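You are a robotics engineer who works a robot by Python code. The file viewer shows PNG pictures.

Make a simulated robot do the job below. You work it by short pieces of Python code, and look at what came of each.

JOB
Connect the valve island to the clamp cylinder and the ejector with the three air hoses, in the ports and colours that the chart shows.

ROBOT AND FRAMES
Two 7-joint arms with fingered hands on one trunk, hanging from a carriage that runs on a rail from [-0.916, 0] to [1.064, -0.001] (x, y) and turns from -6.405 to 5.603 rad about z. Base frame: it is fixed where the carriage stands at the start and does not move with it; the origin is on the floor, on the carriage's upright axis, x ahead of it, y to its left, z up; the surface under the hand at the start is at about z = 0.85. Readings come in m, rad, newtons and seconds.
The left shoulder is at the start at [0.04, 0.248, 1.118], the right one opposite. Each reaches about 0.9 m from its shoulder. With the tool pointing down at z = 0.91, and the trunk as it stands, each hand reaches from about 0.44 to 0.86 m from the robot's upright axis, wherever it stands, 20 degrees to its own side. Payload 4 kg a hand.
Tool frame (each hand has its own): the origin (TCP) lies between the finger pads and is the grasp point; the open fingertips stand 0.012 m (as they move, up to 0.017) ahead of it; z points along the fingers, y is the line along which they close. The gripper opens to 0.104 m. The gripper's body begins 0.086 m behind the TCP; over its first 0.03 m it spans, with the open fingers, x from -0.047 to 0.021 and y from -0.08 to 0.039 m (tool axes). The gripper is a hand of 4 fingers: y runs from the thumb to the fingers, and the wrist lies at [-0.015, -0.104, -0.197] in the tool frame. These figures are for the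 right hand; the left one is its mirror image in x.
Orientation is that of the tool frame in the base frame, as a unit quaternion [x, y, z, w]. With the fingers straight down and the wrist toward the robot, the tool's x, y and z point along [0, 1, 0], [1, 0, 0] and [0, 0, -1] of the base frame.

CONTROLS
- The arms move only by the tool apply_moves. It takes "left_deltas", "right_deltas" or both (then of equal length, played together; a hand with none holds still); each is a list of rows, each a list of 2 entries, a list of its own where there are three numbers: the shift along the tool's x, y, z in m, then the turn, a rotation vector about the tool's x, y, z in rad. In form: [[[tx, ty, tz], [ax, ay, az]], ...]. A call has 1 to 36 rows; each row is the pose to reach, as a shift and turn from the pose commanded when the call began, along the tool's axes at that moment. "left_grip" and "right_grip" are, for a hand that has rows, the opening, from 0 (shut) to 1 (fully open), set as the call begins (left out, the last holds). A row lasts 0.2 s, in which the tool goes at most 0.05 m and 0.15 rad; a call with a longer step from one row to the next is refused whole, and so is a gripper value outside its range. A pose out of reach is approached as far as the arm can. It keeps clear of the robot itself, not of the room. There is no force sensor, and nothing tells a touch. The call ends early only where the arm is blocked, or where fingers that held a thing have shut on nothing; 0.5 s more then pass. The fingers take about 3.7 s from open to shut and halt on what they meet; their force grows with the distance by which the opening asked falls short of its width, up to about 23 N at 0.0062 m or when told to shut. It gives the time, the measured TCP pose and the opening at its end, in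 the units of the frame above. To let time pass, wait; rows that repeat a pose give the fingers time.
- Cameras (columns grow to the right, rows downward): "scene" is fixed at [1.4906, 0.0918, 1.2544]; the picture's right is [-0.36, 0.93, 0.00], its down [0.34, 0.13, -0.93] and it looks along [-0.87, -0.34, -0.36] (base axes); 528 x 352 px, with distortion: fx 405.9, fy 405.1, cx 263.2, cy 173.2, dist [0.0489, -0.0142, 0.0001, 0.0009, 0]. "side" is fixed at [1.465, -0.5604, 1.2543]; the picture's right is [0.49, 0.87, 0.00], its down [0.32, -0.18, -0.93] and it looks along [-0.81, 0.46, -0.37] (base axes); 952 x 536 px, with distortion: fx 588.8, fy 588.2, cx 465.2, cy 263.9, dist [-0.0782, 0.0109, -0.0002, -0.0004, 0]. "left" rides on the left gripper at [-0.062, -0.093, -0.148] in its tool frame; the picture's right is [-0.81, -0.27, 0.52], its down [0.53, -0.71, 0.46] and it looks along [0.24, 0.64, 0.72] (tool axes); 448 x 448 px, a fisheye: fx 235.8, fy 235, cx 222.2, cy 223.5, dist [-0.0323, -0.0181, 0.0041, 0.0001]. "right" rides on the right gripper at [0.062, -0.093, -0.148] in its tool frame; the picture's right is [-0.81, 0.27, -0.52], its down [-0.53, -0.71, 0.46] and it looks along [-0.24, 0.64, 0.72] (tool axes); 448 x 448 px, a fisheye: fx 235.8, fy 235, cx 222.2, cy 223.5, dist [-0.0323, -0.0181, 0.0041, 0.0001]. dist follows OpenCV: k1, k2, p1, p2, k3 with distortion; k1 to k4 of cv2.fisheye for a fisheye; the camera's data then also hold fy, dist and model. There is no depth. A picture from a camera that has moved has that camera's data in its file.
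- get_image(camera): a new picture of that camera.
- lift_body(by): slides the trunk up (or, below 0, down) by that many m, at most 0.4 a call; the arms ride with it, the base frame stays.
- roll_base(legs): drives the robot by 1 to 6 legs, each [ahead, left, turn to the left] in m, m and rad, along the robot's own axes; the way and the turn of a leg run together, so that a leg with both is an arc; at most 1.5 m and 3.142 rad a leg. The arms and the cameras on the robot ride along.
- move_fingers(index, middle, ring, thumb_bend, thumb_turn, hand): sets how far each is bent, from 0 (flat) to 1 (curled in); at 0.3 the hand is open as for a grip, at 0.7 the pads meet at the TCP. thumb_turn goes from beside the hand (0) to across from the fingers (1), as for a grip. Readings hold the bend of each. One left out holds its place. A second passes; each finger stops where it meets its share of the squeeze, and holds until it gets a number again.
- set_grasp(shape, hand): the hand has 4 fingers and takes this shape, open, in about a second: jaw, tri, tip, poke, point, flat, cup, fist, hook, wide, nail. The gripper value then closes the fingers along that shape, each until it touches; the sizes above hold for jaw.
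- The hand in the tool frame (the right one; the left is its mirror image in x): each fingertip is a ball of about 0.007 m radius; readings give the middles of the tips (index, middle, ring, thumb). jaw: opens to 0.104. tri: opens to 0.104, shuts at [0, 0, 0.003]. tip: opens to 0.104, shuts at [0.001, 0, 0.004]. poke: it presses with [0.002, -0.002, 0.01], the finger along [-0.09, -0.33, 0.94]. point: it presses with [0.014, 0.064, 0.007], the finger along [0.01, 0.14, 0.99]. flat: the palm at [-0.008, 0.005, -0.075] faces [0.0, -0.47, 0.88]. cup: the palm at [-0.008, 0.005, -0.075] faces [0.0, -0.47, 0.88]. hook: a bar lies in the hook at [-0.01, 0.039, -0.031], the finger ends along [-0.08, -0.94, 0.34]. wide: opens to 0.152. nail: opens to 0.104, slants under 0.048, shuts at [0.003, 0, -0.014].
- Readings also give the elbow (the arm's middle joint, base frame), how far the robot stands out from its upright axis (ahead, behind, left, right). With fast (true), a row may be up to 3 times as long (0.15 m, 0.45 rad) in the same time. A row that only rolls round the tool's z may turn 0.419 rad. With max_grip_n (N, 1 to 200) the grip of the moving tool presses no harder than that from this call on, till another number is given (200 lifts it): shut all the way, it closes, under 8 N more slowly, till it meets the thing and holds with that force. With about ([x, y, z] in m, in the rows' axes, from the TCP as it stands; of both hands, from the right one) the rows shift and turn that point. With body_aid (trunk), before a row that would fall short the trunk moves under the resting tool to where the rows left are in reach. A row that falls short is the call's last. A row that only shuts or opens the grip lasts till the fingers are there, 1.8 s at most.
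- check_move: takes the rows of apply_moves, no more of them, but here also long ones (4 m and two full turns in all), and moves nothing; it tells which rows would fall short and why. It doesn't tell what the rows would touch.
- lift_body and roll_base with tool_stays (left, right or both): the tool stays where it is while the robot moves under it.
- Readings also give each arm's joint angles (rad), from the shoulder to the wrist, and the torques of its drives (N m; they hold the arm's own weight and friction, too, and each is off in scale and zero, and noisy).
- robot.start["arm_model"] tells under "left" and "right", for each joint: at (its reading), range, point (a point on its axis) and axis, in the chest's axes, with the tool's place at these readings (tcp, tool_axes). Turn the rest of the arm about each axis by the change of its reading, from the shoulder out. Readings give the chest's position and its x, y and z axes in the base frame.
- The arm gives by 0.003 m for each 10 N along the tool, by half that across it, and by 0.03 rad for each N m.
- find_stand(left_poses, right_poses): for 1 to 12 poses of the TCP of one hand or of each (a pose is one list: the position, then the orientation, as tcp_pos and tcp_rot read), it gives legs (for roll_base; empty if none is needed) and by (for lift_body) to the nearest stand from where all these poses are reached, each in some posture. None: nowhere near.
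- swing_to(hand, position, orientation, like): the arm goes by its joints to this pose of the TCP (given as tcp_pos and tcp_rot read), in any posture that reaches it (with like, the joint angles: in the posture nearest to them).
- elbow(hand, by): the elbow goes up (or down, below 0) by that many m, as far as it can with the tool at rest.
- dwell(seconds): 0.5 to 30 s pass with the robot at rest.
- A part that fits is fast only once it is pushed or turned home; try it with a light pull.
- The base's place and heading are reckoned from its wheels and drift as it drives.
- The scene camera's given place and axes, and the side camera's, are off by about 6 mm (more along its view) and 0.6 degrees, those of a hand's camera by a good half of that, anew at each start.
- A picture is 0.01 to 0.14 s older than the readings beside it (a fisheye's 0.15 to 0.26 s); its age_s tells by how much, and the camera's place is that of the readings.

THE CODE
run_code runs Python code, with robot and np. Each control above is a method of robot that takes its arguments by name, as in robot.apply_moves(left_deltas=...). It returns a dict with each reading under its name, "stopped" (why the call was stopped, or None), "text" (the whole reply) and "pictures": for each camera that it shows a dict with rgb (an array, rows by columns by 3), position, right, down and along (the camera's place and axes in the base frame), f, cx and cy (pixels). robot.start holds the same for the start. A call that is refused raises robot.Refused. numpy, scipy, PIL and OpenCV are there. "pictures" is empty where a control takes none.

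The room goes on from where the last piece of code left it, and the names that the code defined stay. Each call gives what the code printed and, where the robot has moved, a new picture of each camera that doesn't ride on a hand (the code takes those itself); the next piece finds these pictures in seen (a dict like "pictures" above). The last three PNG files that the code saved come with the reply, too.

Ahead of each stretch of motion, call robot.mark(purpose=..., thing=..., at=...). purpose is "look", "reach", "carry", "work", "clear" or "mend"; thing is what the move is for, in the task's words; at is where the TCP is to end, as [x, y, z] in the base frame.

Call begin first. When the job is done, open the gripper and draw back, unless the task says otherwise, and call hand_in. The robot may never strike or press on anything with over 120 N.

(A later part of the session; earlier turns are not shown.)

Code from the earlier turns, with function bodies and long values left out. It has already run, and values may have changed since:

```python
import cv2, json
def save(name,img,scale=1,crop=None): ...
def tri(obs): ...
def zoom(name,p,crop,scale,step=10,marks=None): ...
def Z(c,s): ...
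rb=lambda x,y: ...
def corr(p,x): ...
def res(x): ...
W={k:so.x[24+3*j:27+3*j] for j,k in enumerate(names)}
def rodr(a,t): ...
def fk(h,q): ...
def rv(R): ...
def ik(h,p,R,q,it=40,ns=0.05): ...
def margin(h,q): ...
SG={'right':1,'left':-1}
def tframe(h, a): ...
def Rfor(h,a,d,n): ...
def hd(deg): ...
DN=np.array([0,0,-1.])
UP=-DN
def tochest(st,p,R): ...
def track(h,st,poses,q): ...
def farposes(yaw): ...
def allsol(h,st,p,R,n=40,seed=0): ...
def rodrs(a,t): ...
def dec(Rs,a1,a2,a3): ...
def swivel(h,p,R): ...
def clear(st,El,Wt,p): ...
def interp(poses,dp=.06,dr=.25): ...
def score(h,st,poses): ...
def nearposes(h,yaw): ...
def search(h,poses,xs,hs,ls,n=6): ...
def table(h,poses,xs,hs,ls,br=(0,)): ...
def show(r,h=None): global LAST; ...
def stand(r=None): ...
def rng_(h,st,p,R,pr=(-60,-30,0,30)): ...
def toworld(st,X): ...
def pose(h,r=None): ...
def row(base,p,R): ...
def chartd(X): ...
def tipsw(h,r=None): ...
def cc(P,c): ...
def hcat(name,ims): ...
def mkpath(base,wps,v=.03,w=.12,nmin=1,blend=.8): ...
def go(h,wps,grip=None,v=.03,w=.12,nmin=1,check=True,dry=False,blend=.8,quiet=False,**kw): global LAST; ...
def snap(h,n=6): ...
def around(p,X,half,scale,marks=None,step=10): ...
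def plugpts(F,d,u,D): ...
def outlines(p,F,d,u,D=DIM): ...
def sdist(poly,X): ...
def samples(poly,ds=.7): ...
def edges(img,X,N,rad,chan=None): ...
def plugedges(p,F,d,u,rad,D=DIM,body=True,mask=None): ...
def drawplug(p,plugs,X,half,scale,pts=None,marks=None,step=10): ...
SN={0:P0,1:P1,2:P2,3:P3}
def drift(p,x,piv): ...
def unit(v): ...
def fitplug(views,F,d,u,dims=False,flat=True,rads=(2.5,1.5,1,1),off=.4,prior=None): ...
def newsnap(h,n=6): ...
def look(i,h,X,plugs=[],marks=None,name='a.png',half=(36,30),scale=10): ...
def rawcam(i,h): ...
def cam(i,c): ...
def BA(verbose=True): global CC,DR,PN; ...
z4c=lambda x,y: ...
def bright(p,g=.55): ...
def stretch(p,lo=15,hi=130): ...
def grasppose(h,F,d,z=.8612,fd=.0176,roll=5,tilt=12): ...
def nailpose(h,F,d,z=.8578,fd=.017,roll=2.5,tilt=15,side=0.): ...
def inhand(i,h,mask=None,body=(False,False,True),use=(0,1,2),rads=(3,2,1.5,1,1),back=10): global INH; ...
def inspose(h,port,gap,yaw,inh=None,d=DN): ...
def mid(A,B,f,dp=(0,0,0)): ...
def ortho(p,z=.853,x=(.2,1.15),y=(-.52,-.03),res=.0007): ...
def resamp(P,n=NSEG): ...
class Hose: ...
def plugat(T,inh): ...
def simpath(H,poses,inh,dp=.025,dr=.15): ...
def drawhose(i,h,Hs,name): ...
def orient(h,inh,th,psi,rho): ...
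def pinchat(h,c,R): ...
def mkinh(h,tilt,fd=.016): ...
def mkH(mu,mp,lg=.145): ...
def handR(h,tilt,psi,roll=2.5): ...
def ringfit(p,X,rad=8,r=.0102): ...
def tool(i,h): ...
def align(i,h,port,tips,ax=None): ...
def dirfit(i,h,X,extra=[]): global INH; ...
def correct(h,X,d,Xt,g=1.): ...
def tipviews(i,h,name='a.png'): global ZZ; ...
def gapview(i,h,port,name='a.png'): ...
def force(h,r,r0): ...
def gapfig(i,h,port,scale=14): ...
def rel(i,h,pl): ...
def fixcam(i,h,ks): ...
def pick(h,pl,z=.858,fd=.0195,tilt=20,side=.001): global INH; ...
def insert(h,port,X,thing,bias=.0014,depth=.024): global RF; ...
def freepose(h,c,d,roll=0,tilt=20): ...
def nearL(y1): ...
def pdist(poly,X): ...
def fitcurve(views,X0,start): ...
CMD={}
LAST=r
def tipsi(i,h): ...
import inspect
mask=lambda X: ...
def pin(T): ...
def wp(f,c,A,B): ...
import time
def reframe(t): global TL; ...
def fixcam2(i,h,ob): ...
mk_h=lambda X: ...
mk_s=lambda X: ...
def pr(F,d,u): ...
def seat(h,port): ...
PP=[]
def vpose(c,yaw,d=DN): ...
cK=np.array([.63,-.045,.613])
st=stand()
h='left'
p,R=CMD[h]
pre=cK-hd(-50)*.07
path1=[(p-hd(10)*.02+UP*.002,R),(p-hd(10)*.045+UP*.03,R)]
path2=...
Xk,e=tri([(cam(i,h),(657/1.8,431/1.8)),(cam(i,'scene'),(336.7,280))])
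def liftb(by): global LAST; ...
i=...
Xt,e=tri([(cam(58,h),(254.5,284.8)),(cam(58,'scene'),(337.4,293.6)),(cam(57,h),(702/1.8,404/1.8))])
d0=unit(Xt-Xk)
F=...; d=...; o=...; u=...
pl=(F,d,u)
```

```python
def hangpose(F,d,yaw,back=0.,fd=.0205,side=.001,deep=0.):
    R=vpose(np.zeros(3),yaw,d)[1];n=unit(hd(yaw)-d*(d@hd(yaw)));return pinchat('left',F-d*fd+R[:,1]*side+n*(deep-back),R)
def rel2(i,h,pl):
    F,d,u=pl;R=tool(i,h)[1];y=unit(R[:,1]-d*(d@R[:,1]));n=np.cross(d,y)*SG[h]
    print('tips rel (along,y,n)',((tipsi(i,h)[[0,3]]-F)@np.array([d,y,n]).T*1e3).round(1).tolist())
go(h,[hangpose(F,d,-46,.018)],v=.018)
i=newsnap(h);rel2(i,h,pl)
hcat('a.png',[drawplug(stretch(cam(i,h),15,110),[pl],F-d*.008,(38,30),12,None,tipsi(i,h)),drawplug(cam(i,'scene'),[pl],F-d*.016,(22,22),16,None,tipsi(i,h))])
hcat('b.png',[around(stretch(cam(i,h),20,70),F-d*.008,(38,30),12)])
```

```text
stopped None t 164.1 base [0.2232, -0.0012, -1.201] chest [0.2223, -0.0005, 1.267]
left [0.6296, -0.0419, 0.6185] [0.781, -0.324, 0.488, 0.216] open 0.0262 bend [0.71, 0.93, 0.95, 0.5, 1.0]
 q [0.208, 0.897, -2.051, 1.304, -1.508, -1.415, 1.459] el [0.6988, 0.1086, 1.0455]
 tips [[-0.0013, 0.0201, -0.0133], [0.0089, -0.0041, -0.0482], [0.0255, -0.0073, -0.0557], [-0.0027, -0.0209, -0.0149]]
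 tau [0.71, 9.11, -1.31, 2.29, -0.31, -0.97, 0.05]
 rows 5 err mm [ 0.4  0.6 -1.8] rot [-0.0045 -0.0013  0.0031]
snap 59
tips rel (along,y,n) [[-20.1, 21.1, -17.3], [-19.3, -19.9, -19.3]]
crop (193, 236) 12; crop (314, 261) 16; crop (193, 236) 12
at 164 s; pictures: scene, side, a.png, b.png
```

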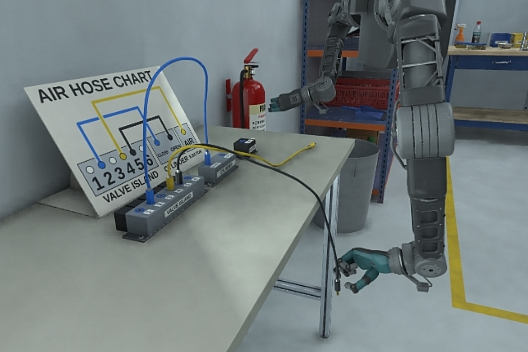

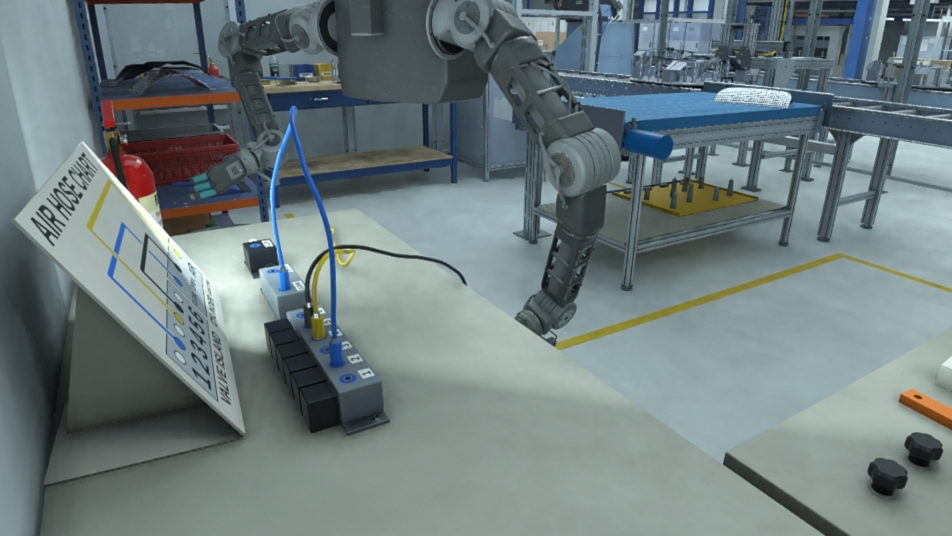

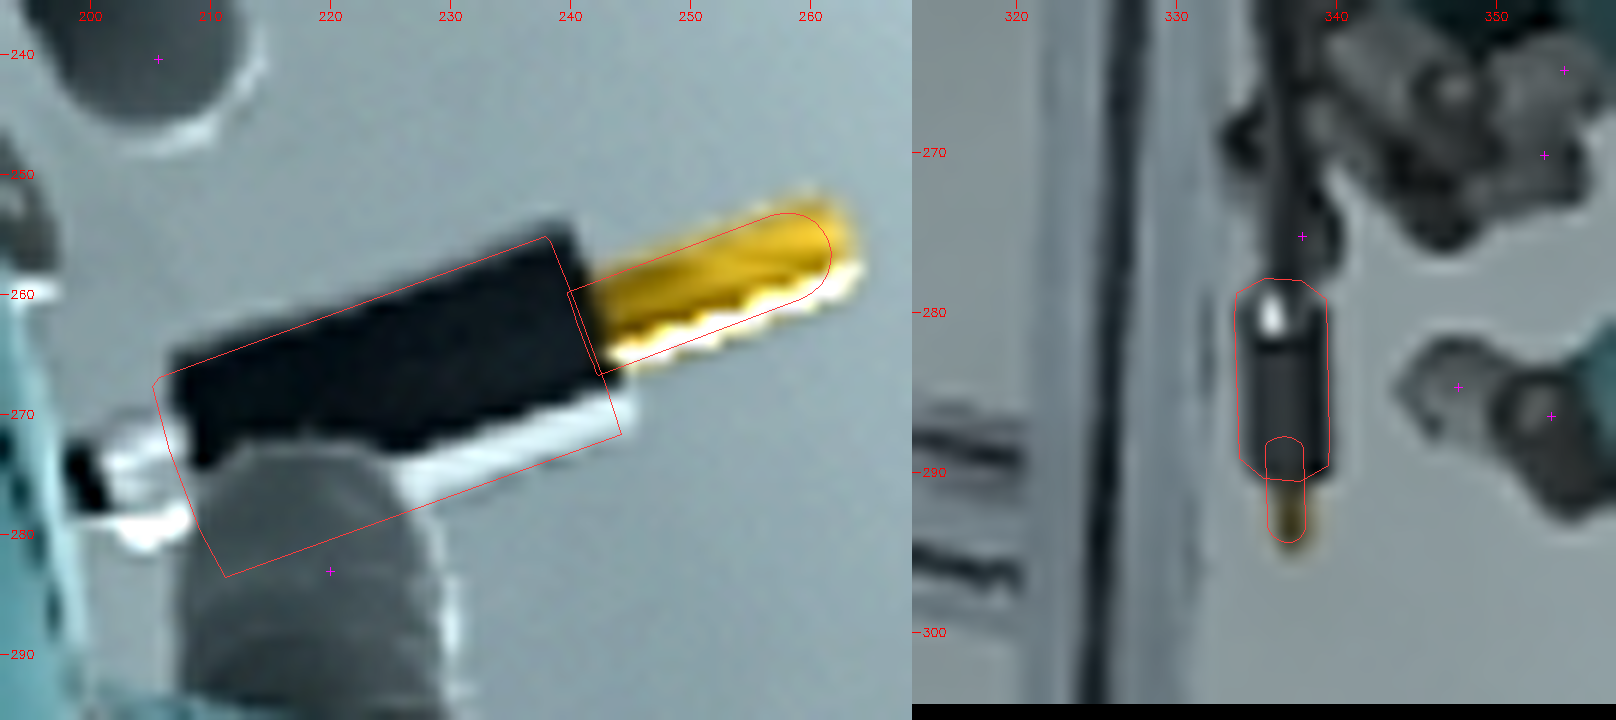

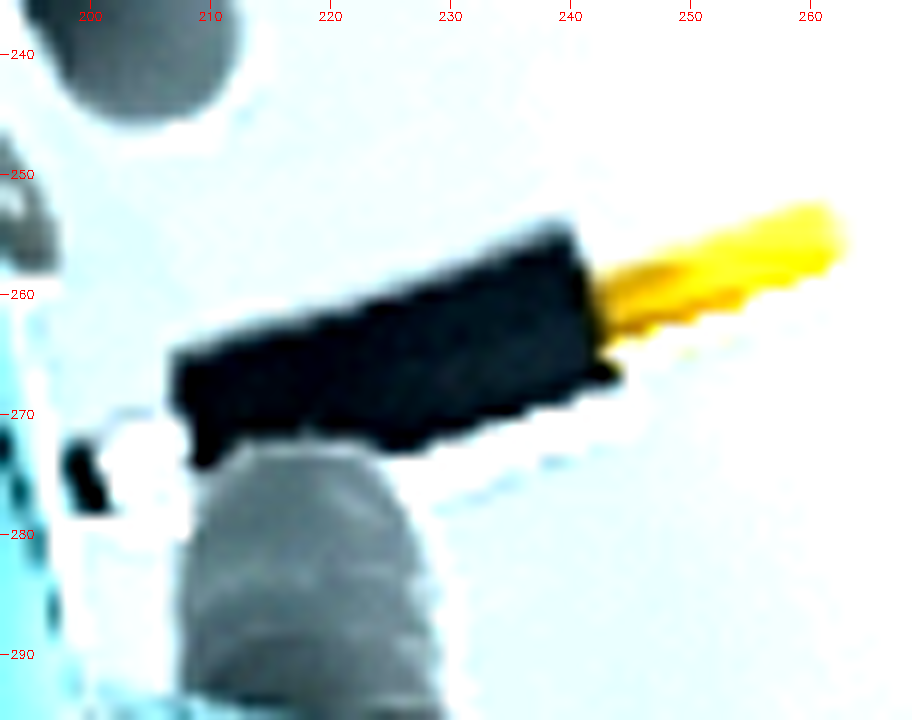

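```python
mask=lambda X:~((X[:,0]<229)&(X[:,1]>269))
F,d,u,o,D,E=fitplug([(cam(59,h),True,mask),(cam(59,'scene'),True,lambda X:X[:,1]>281)],*pl,flat=False,rads=(3,2,1,1),prior=lambda F,d,u:(d-pl[1])/.02)
print(F,d,u,o);pl=(F,d,u);rel2(i,h,pl)
p,R=hangpose(F,d,-36,0,fd=.0205,side=.0008,deep=-.0003)
e_=tool(i,h)[0]-CMD[h][0];print(e_)
go(h,[(p-e_*.8,R)],v=.008,w=.06)
i=newsnap(h);rel2(i,h,pl)
hcat('a.png',[drawplug(stretch(cam(i,h),5,130),[pl],F-d*.008,(38,30),12,None,tipsi(i,h)),drawplug(cam(i,'scene'),[pl],F-d*.016,(22,22),16,None,tipsi(i,h))])
```

```text
[ 0.6313 -0.0432  0.6005] [-0.0813  0.0595 -0.9949] [ 0.8407 -0.5321 -0.1005] [[ 0.0032  0.0047]
 [ 0.0785 -0.0262]]
tips rel (along,y,n) [[-21.5, 21.0, -16.9], [-20.6, -20.0, -18.9]]
[ 0.0002  0.0004 -0.0014]
stopped None t 165.4 base [0.2232, -0.0012, -1.201] chest [0.2224, -0.0006, 1.267]
left [0.645, -0.0516, 0.617] [0.805, -0.263, 0.505, 0.166] open 0.0262 bend [0.71, 0.93, 0.95, 0.5, 1.0]
 q [0.19, 0.89, -1.972, 1.349, -1.361, -1.415, 1.417] el [0.6973, 0.1082, 1.0394]
 tips [[-0.0013, 0.0201, -0.0133], [0.0089, -0.0041, -0.0482], [0.0255, -0.0073, -0.0557], [-0.0027, -0.0209, -0.0149]]
 tau [1.47, 9.81, -0.06, 2.35, -0.52, -0.82, 0.07]
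 rows 5 err mm [ 2.3  1.9 -1.3] rot [-0.0017  0.001  -0.0043]
snap 60
tips rel (along,y,n) [[-21.6, 19.8, 1.4], [-20.8, -21.2, -0.6]]
crop (190, 223) 12; crop (314, 261) 16;
at 165 s; pictures: scene, side, a.png
```

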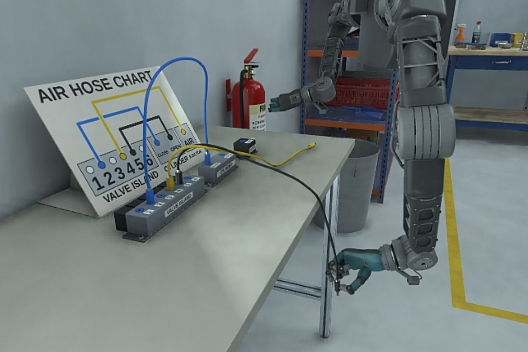

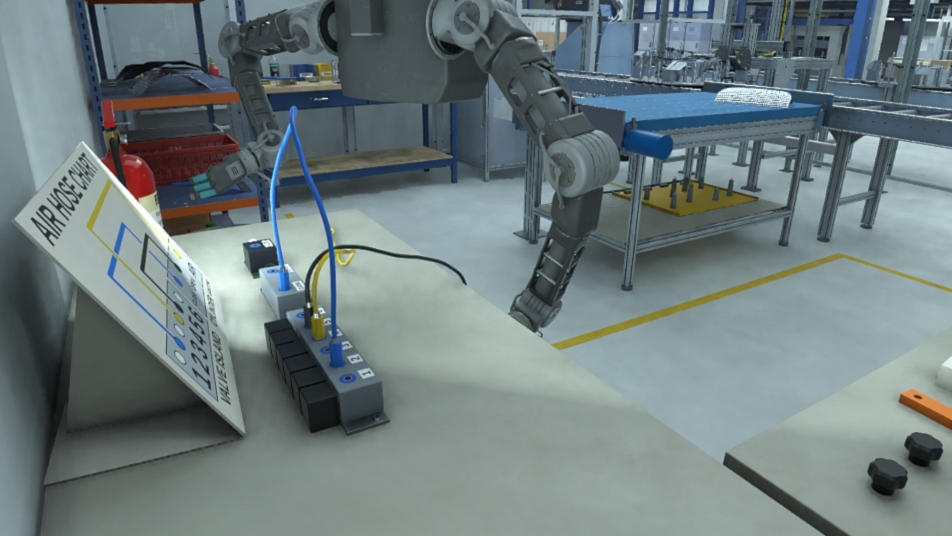

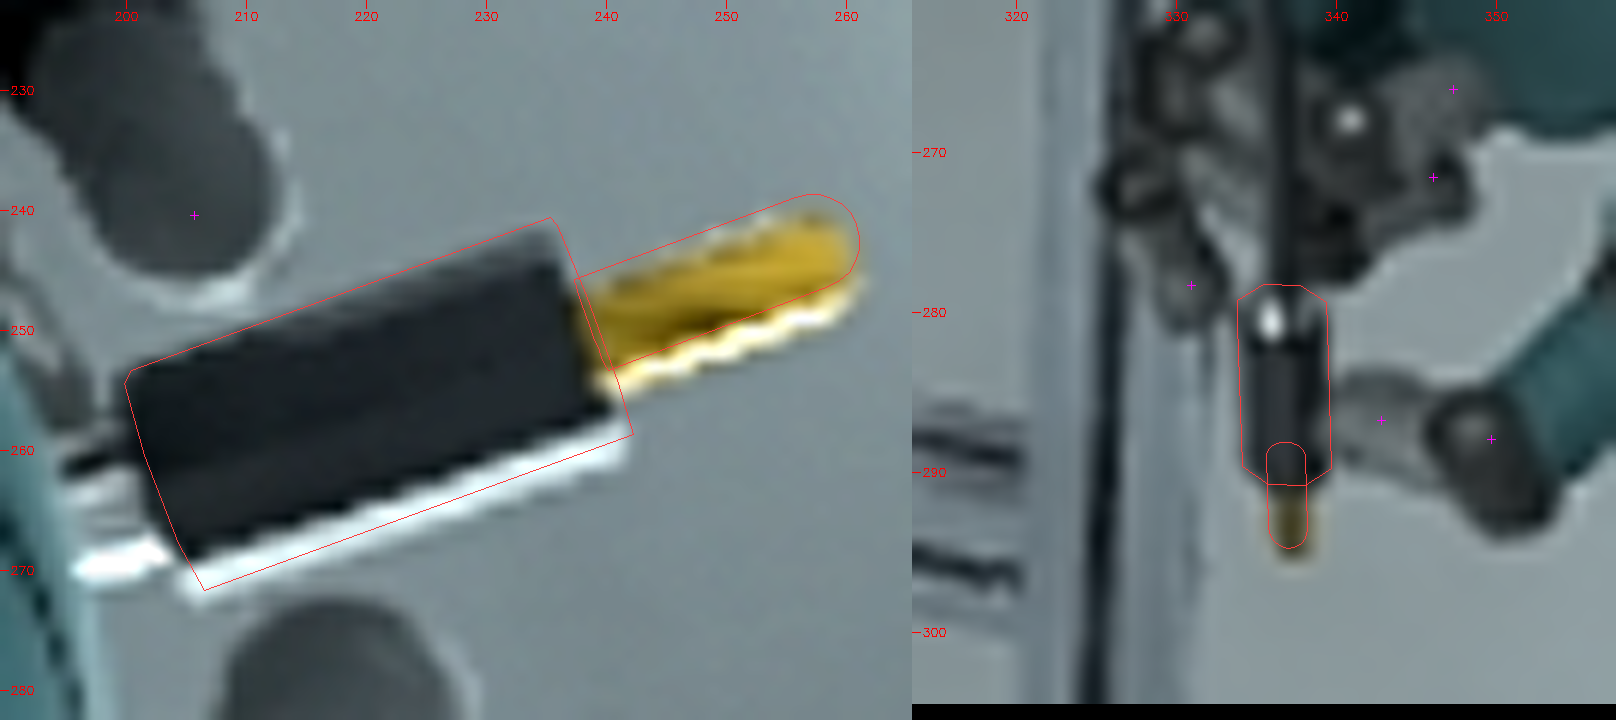

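```python
go(h,[CMD[h]],grip=0.,check=False,max_grip_n=6)
i=newsnap(h);rel2(i,h,pl)
hcat('a.png',[drawplug(stretch(cam(i,h),5,130),[pl],F-d*.008,(38,30),12,None,tipsi(i,h)),drawplug(cam(i,'scene'),[pl],F-d*.016,(22,22),16,None,tipsi(i,h))])
```

```text
stopped None t 167.0 base [0.2232, -0.0012, -1.201] chest [0.2223, -0.0006, 1.267]
left [0.6446, -0.0517, 0.617] [0.805, -0.263, 0.505, 0.166] open 0.0093 bend [0.74, 0.97, 0.99, 0.5, 1.0]
 q [0.19, 0.888, -1.972, 1.349, -1.361, -1.415, 1.417] el [0.699, 0.1064, 1.0443]
 tips [[-0.0042, 0.0111, -0.0128], [0.0082, -0.0037, -0.0526], [0.0242, -0.0064, -0.0607], [-0.0024, -0.0135, -0.0164]]
 tau [1.87, 10.16, -0.59, 2.95, -0.32, -0.84, 0.1]
 rows 1 err mm [ 1.9  1.8 -1.3] rot [-0.0017  0.001  -0.0043]
snap 61
tips rel (along,y,n) [[-18.7, 11.0, 0.6], [-21.6, -13.6, -2.1]]
crop (190, 223) 12; crop (314, 261) 16;
at 167 s; pictures: scene, side, a.png
```

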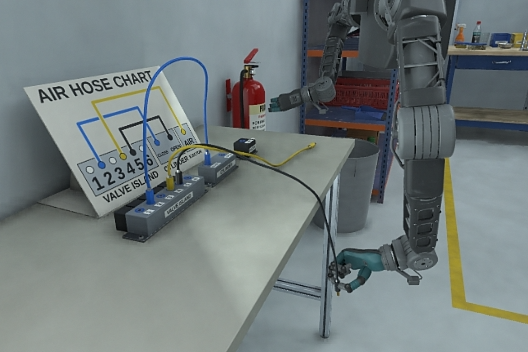

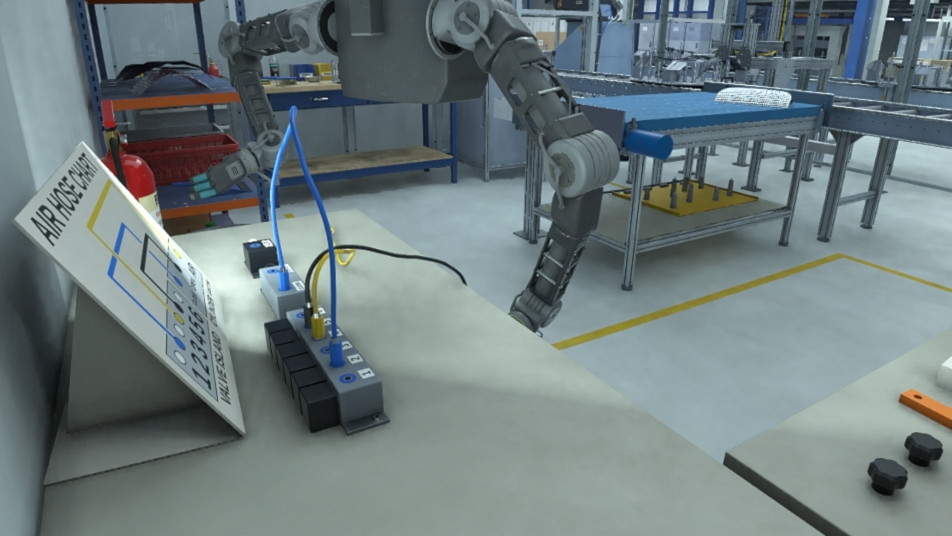

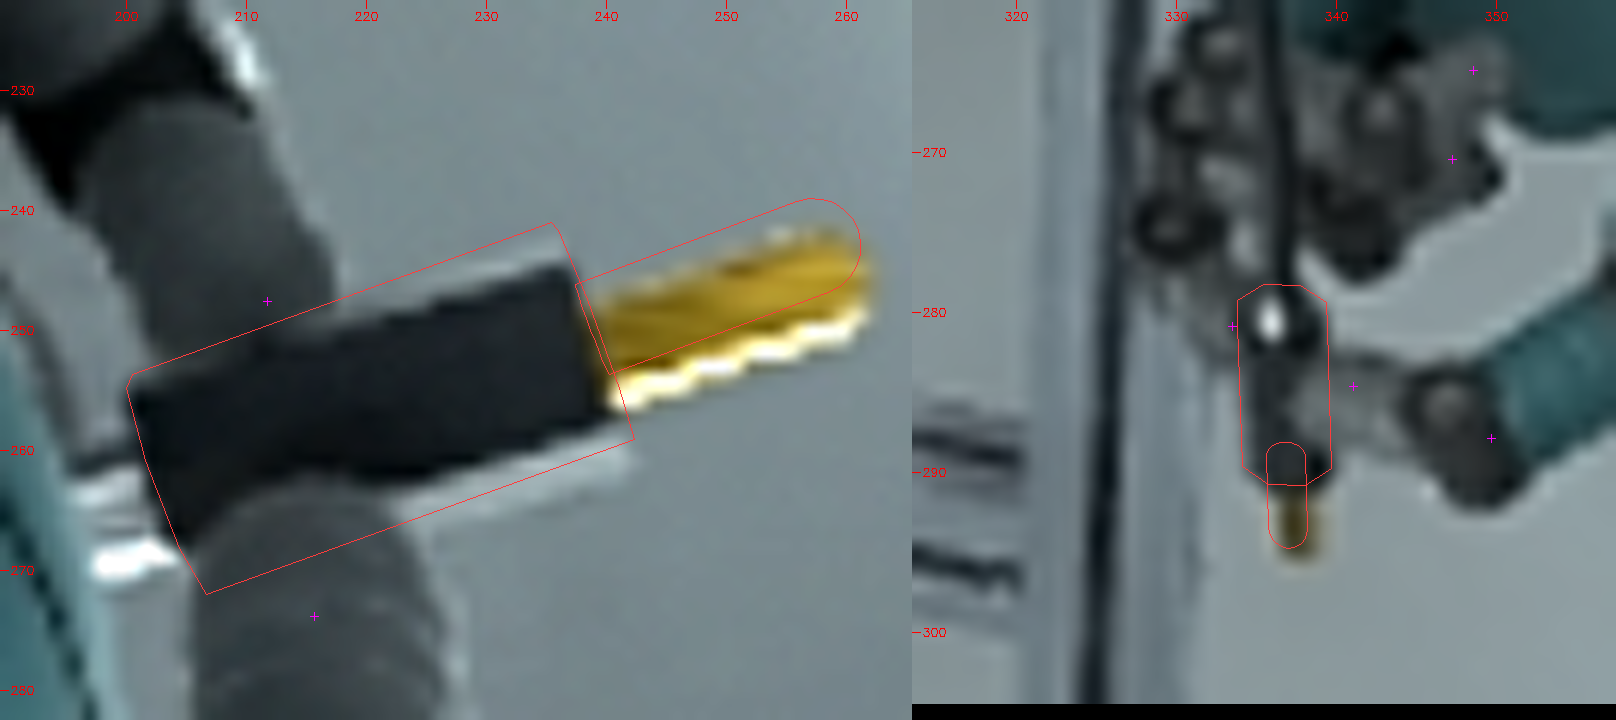

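```python
mask=lambda X:X[:,0]>226
F,d,u,o,D,E=fitplug([(cam(i,h),True,mask),(cam(i,'scene'),True,lambda X:X[:,1]>289)],*pl,flat=False,rads=(3,3,2,1,1),prior=lambda F,d,u:(d-pl[1])/.04)
pl=(F,d,u);p,R=tool(i,h);INH=(R.T@(F-p),R.T@d,R.T@u);print(INH,o)
A=CMD[h];B=inspose(h,W['open'],.024,-5)
P=np.array([F-d*.032,[.638,-.052,.70],[.645,-.07,.78]]+PP[:1:-1]+[[.69,-.26,.95],[.715,-.32,.975],[.75,-.375,.97],W['p5']+UP*.032])
up1=[vpose([.628,-.012,.665],-36,unit([-.05,.04,-1])),vpose([.62,.008,.75],-38)]
up2=[vpose([.62,.008,.93],-38)]
path=[vpose([.605,-.07,1.0],-32),vpose([.572,-.23,1.03],-18),vpose([.553,-.365,1.01],-7),B]
H=Hose(P,.145);H.end=(W['p5']+UP*.032,DN);print(H.L)
src=inspect.getsource(Hose.step).replace("pen=np.maximum(.853-X[:,2],0);","pen=np.maximum(.853-X[:,2],0)*(X[:,1]<-.1);")
import textwrap;ns=dict(globals());exec(textwrap.dedent(src),ns);Hose.step=ns['step']
prev=A;Hs=[]
for T in up1+up2+path:
    m=simpath(H,[prev,T],INH,dp=.04);prev=T;Hs.append(H.X.copy());print(m[-1].round(4),'top',H.X[H.X[:,2].argmax()].round(3))
print(H.X[::3].round(3))
print('cam at seat',inspose(h,W['open'],-.026,-5)[0]+B[1]@[-.062,-.093,-.148],'wrist',inspose(h,W['open'],-.026,-5)[0]+B[1]@[.015,-.104,-.197])
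rng_(h,(st[0],st[1],.33),*B);rng_(h,(st[0],st[1],.15),*B);
```

```text
(array([-0.0211, -0.0015, -0.0062]), array([-0.9421, -0.0207,  0.3348]), array([ 0.3325, -0.1893,  0.9239])) [[-0.0368  0.0048]
 [ 0.2225  0.0968]]
0.6152553367779185
[-0.0093  0.0124] top [ 0.73  -0.313  1.002]
[-0.01    0.0141] top [ 0.71  -0.286  1.024]
[-0.0122  0.019 ] top [ 0.658 -0.19   1.102]
[-0.0099  0.0164] top [ 0.653 -0.24   1.167]
[-0.0023  0.0146] top [ 0.624 -0.366  1.202]
[-0.001   0.0184] top [ 0.637 -0.485  1.181]
[0.0039 0.0196] top [ 0.662 -0.519  1.15 ]
[[ 0.552 -0.393  0.969]
 [ 0.551 -0.406  1.034]
 [ 0.558 -0.44   1.089]
 [ 0.588 -0.481  1.131]
 [ 0.641 -0.513  1.15 ]
 [ 0.705 -0.519  1.142]
 [ 0.756 -0.496  1.108]
 [ 0.779 -0.456  1.061]
 [ 0.778 -0.419  1.007]
 [ 0.77  -0.397  0.946]]
cam at seat [ 0.4129 -0.2902  0.8943] wrist [ 0.3936 -0.2758  0.9831]
[ 0.565 -0.396  0.955] psi -90.0 55.0
     -60 [-0.08  0.09 -0.62  1.51 -1.34 -1.04  0.27] 0.49 [ 0.04  0.26 -0.33]
     -30 [ 0.21  0.34 -1.05  1.51 -1.   -1.36  0.42] 0.65 [ 0.12  0.33 -0.31]
     0 [ 0.59  0.43 -1.57  1.51 -0.62 -1.61  0.65] 0.4 [ 0.21  0.36 -0.26]
     30 [ 0.98  0.34 -2.09  1.51 -0.19 -1.75  0.97] 0.26 [ 0.29  0.33 -0.19]
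[ 0.565 -0.396  0.955] psi -95.0 55.0
     -60 [-0.01  0.17 -0.67  2.03 -1.05 -1.3  -0.22] 0.2 [ 0.06  0.28 -0.32]
     -30 [ 0.36  0.47 -1.05  2.03 -0.77 -1.63  0.04] 0.37 [ 0.16  0.37 -0.28]
     0 [ 0.87  0.59 -1.57  2.03 -0.4  -1.87  0.4 ] 0.13 [ 0.26  0.4  -0.18]
     30 [ 1.39  0.47 -2.09  2.03  0.06 -1.95  0.85] 0.06 [ 0.33  0.37 -0.07]
at 167 s; pictures: none, as the robot has not moved
```

```python
B=inspose(h,W['open'],.022,0)
robot.mark(purpose='carry',thing='black hose, cylinder end to OPEN',at=B[0].tolist())
r=go(h,[(A[0]+np.array([-.001,.004,.01]),A[1])],grip=0.,max_grip_n=18,v=.005,check=False,quiet=True);print(r[h+'_opening'])
assert r[h+'_opening']>.006
go(h,up1,v=.028,quiet=True);print(LAST[h+'_opening'])
assert LAST[h+'_opening']>.006
liftb(.18)
i=newsnap(h);p,R=tool(i,h);look(i,h,p+R@INH[0],[(p+R@INH[0],R@INH[1],R@INH[2])],tipsi(i,h))
```

```text
rows 4 err mm [ 3.4  2.2 -2.2] rot [ 0.0007  0.0031 -0.003 ]
0.0072
 rows 7 err mm [ 0.9  0.  -2.3] rot [ 0.0018 -0.0012  0.0035]
0.0072
None [0.2216, -0.0003, 1.4495] [array([ 1.3, -0.1, -3. ])]
snap 62
crop (471, 205) 10; crop (332, 148) 10; crop (203, 222) 10;
at 173 s; pictures: scene, side, a.png
```

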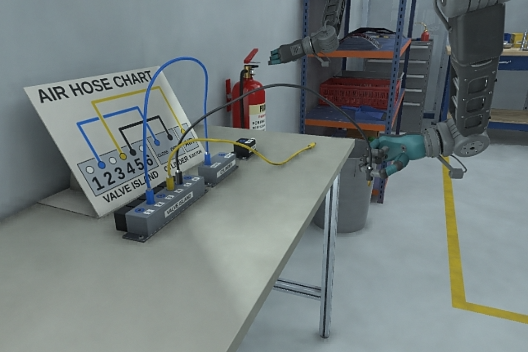

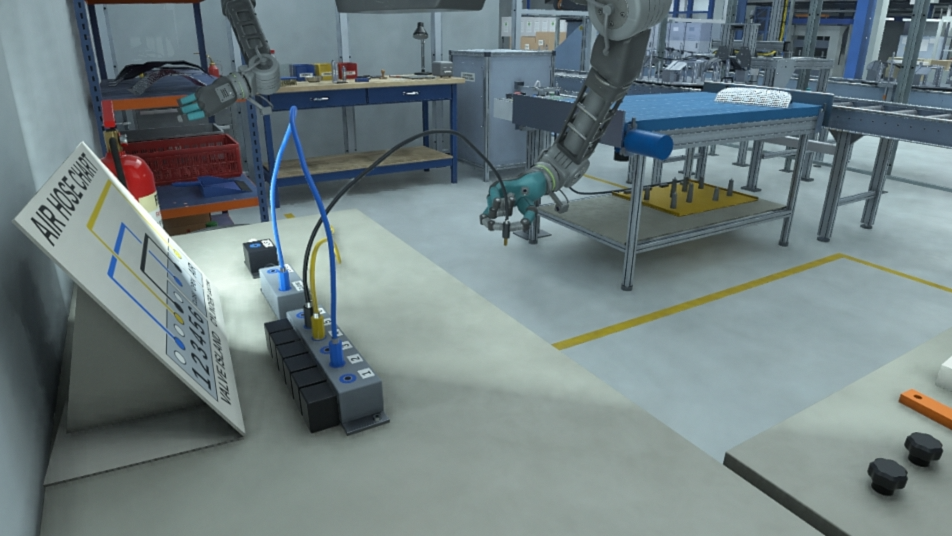

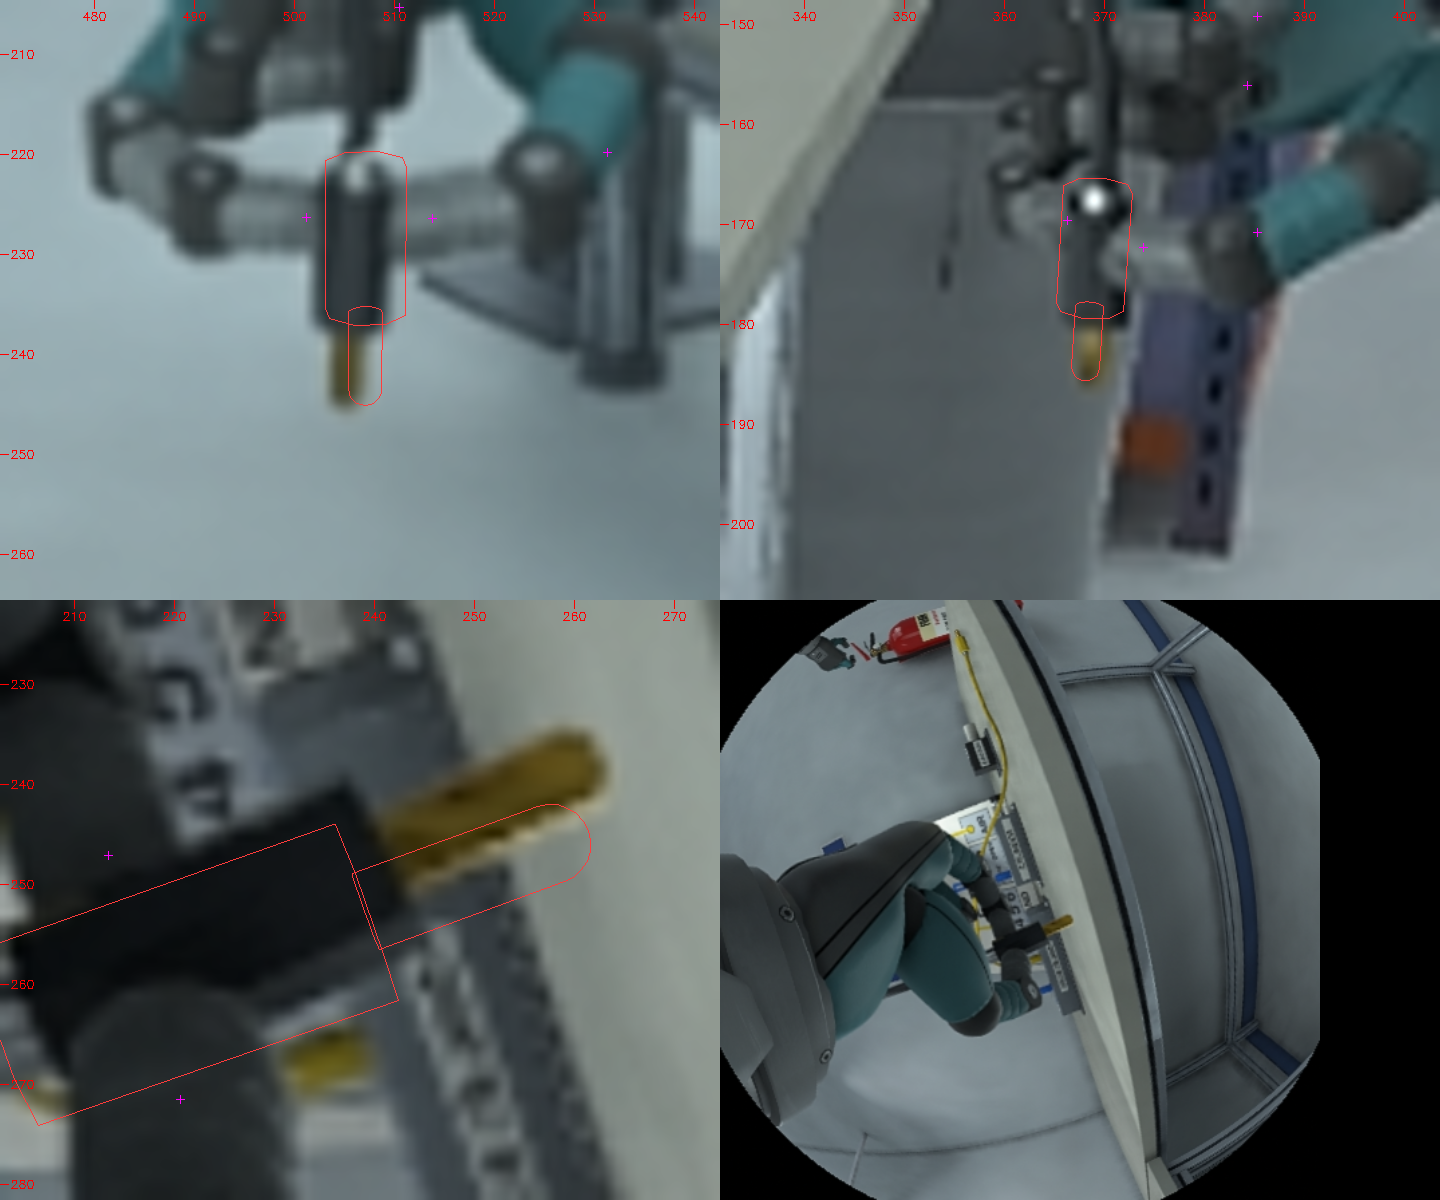

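```python
path=[vpose([.605,-.07,1.0],-30),vpose([.568,-.23,1.035],-14,unit([0,-.05,-1])),vpose([.55,-.37,1.015],-3,unit([0,-.05,-1])),B]
go(h,path,v=.028,w=.1)
i=newsnap(h);fixcam(i,h,['open']);tipviews(i,h)
hcat('b.png',[around(cam(i,h),W['open']+UP*.025,(55,35),9,marks=[W['open']]),SN[i][h]['rgb']])
```

```text
stopped None t 177.5 base [0.2232, -0.0012, -1.201] chest [0.2216, -0.0002, 1.4491]
left [0.5664, -0.3945, 0.9515] [0.817, 0.009, 0.576, 0.005] open 0.0072 bend [0.75, 1.0, 1.0, 0.5, 1.0]
 q [0.543, 0.38, -1.489, 1.45, -0.642, -1.641, 0.639] el [0.6092, -0.0672, 1.1831]
 tips [[-0.0055, 0.0106, -0.0142], [0.0079, -0.0035, -0.0598], [0.0237, -0.0048, -0.065], [-0.0059, -0.0128, -0.0149]]
 tau [11.15, -0.11, 4.67, 5.61, -0.95, -0.35, 0.06]
 rows 19 err mm [ 1.  -0.1 -1.6] rot [0.0022 0.0013 0.0016]
snap 63
open [-1.8  1.4] 0.09; cam fix [ 0.0011 -0.0009 -0.0003  0.0004  0.0005 -0.0001] [ 0.3 -0.2]
side pred [247. 367.]
scene pred [676. 371.]
left pred [1208.  368.]
crop (199, 212) 9
at 178 s; pictures: scene, side, a.png, b.png
```

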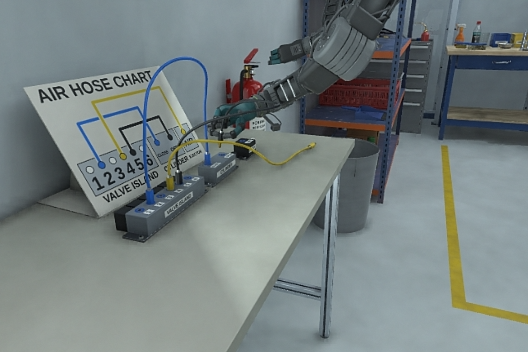

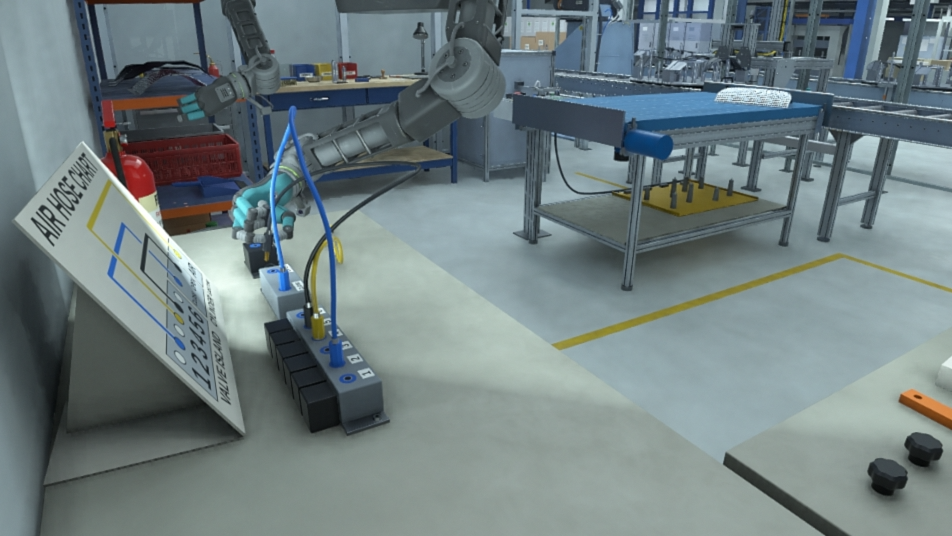

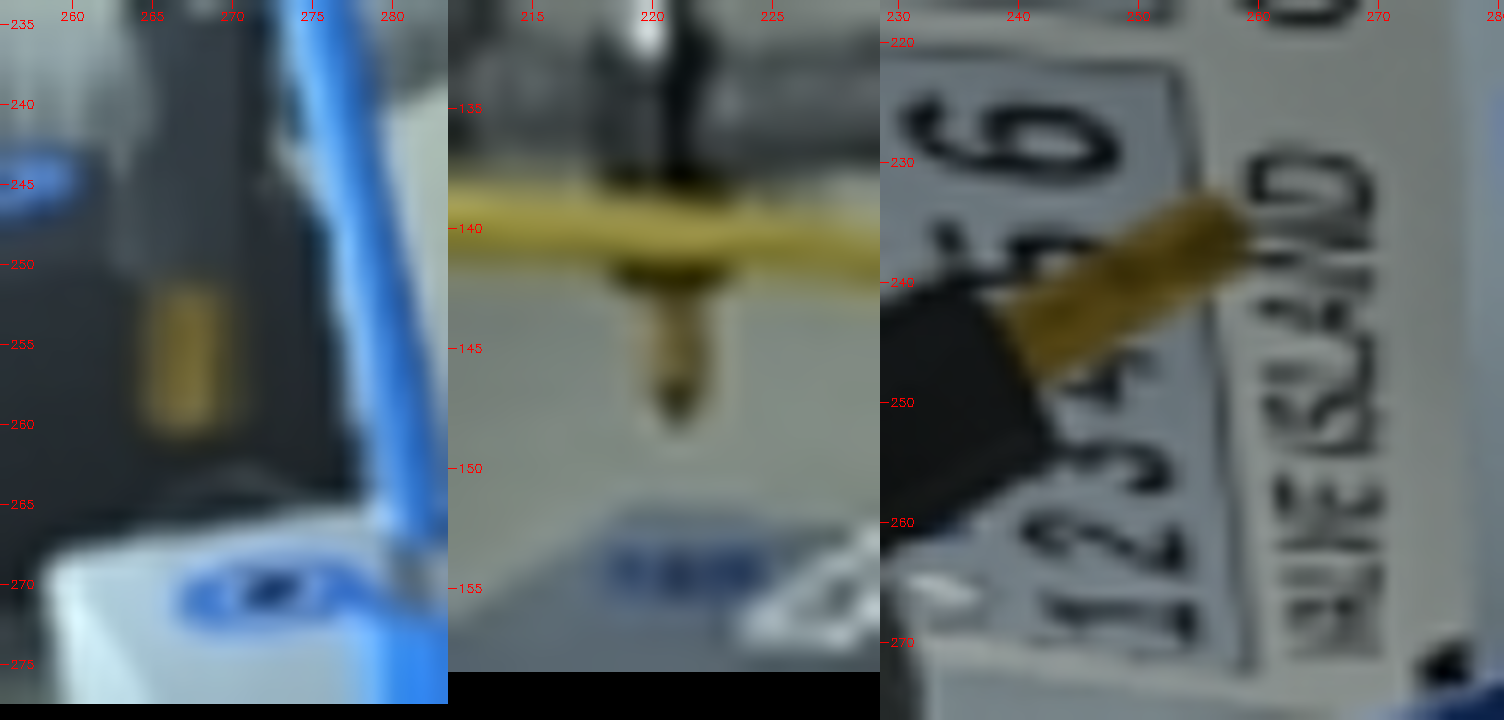

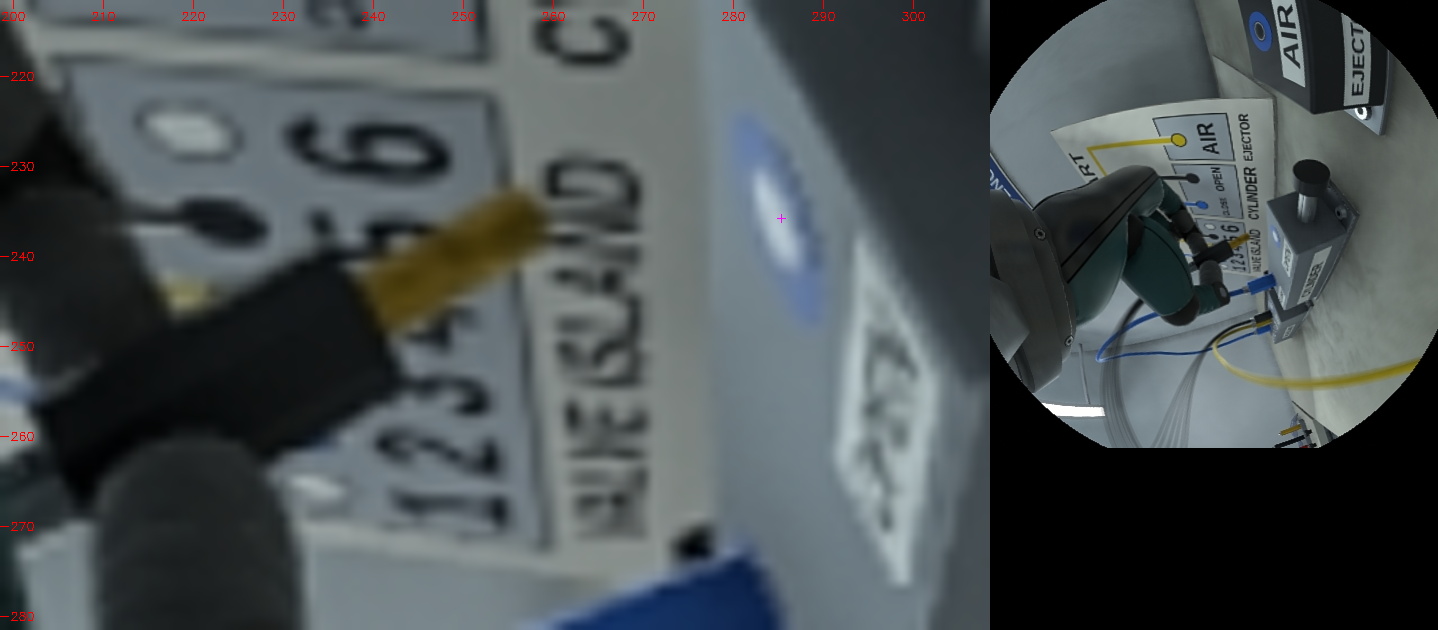

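```python
time.sleep(1.0)
i=newsnap(h);fixcam(i,h,['open','air']);tipviews(i,h)
hcat('b.png',[around(cam(i,h),W['open']+UP*.025,(55,35),9,marks=[W['open']]),SN[i][h]['rgb']])
hcat('c.png',[cv2.resize(SN[i]['side']['rgb'][80:400,200:520],None,fx=2.2,fy=2.2),cv2.resize(SN[i]['scene']['rgb'][30:250,120:380],None,fx=3.2,fy=3.2)])
```

```text
snap 64
open [-1.8  1.4] 0.09; air [-1.3 -0. ] 0.4; cam fix [ 0.0008 -0.0008  0.0006  0.0001  0.0017 -0.0011] [ 1.7 -0.4 -0.8  0.3]
side pred [247. 367.]
scene pred [699. 371.]
left pred [1201.  368.]
crop (200, 212) 9
at 178 s; pictures: a.png, b.png, c.png
```

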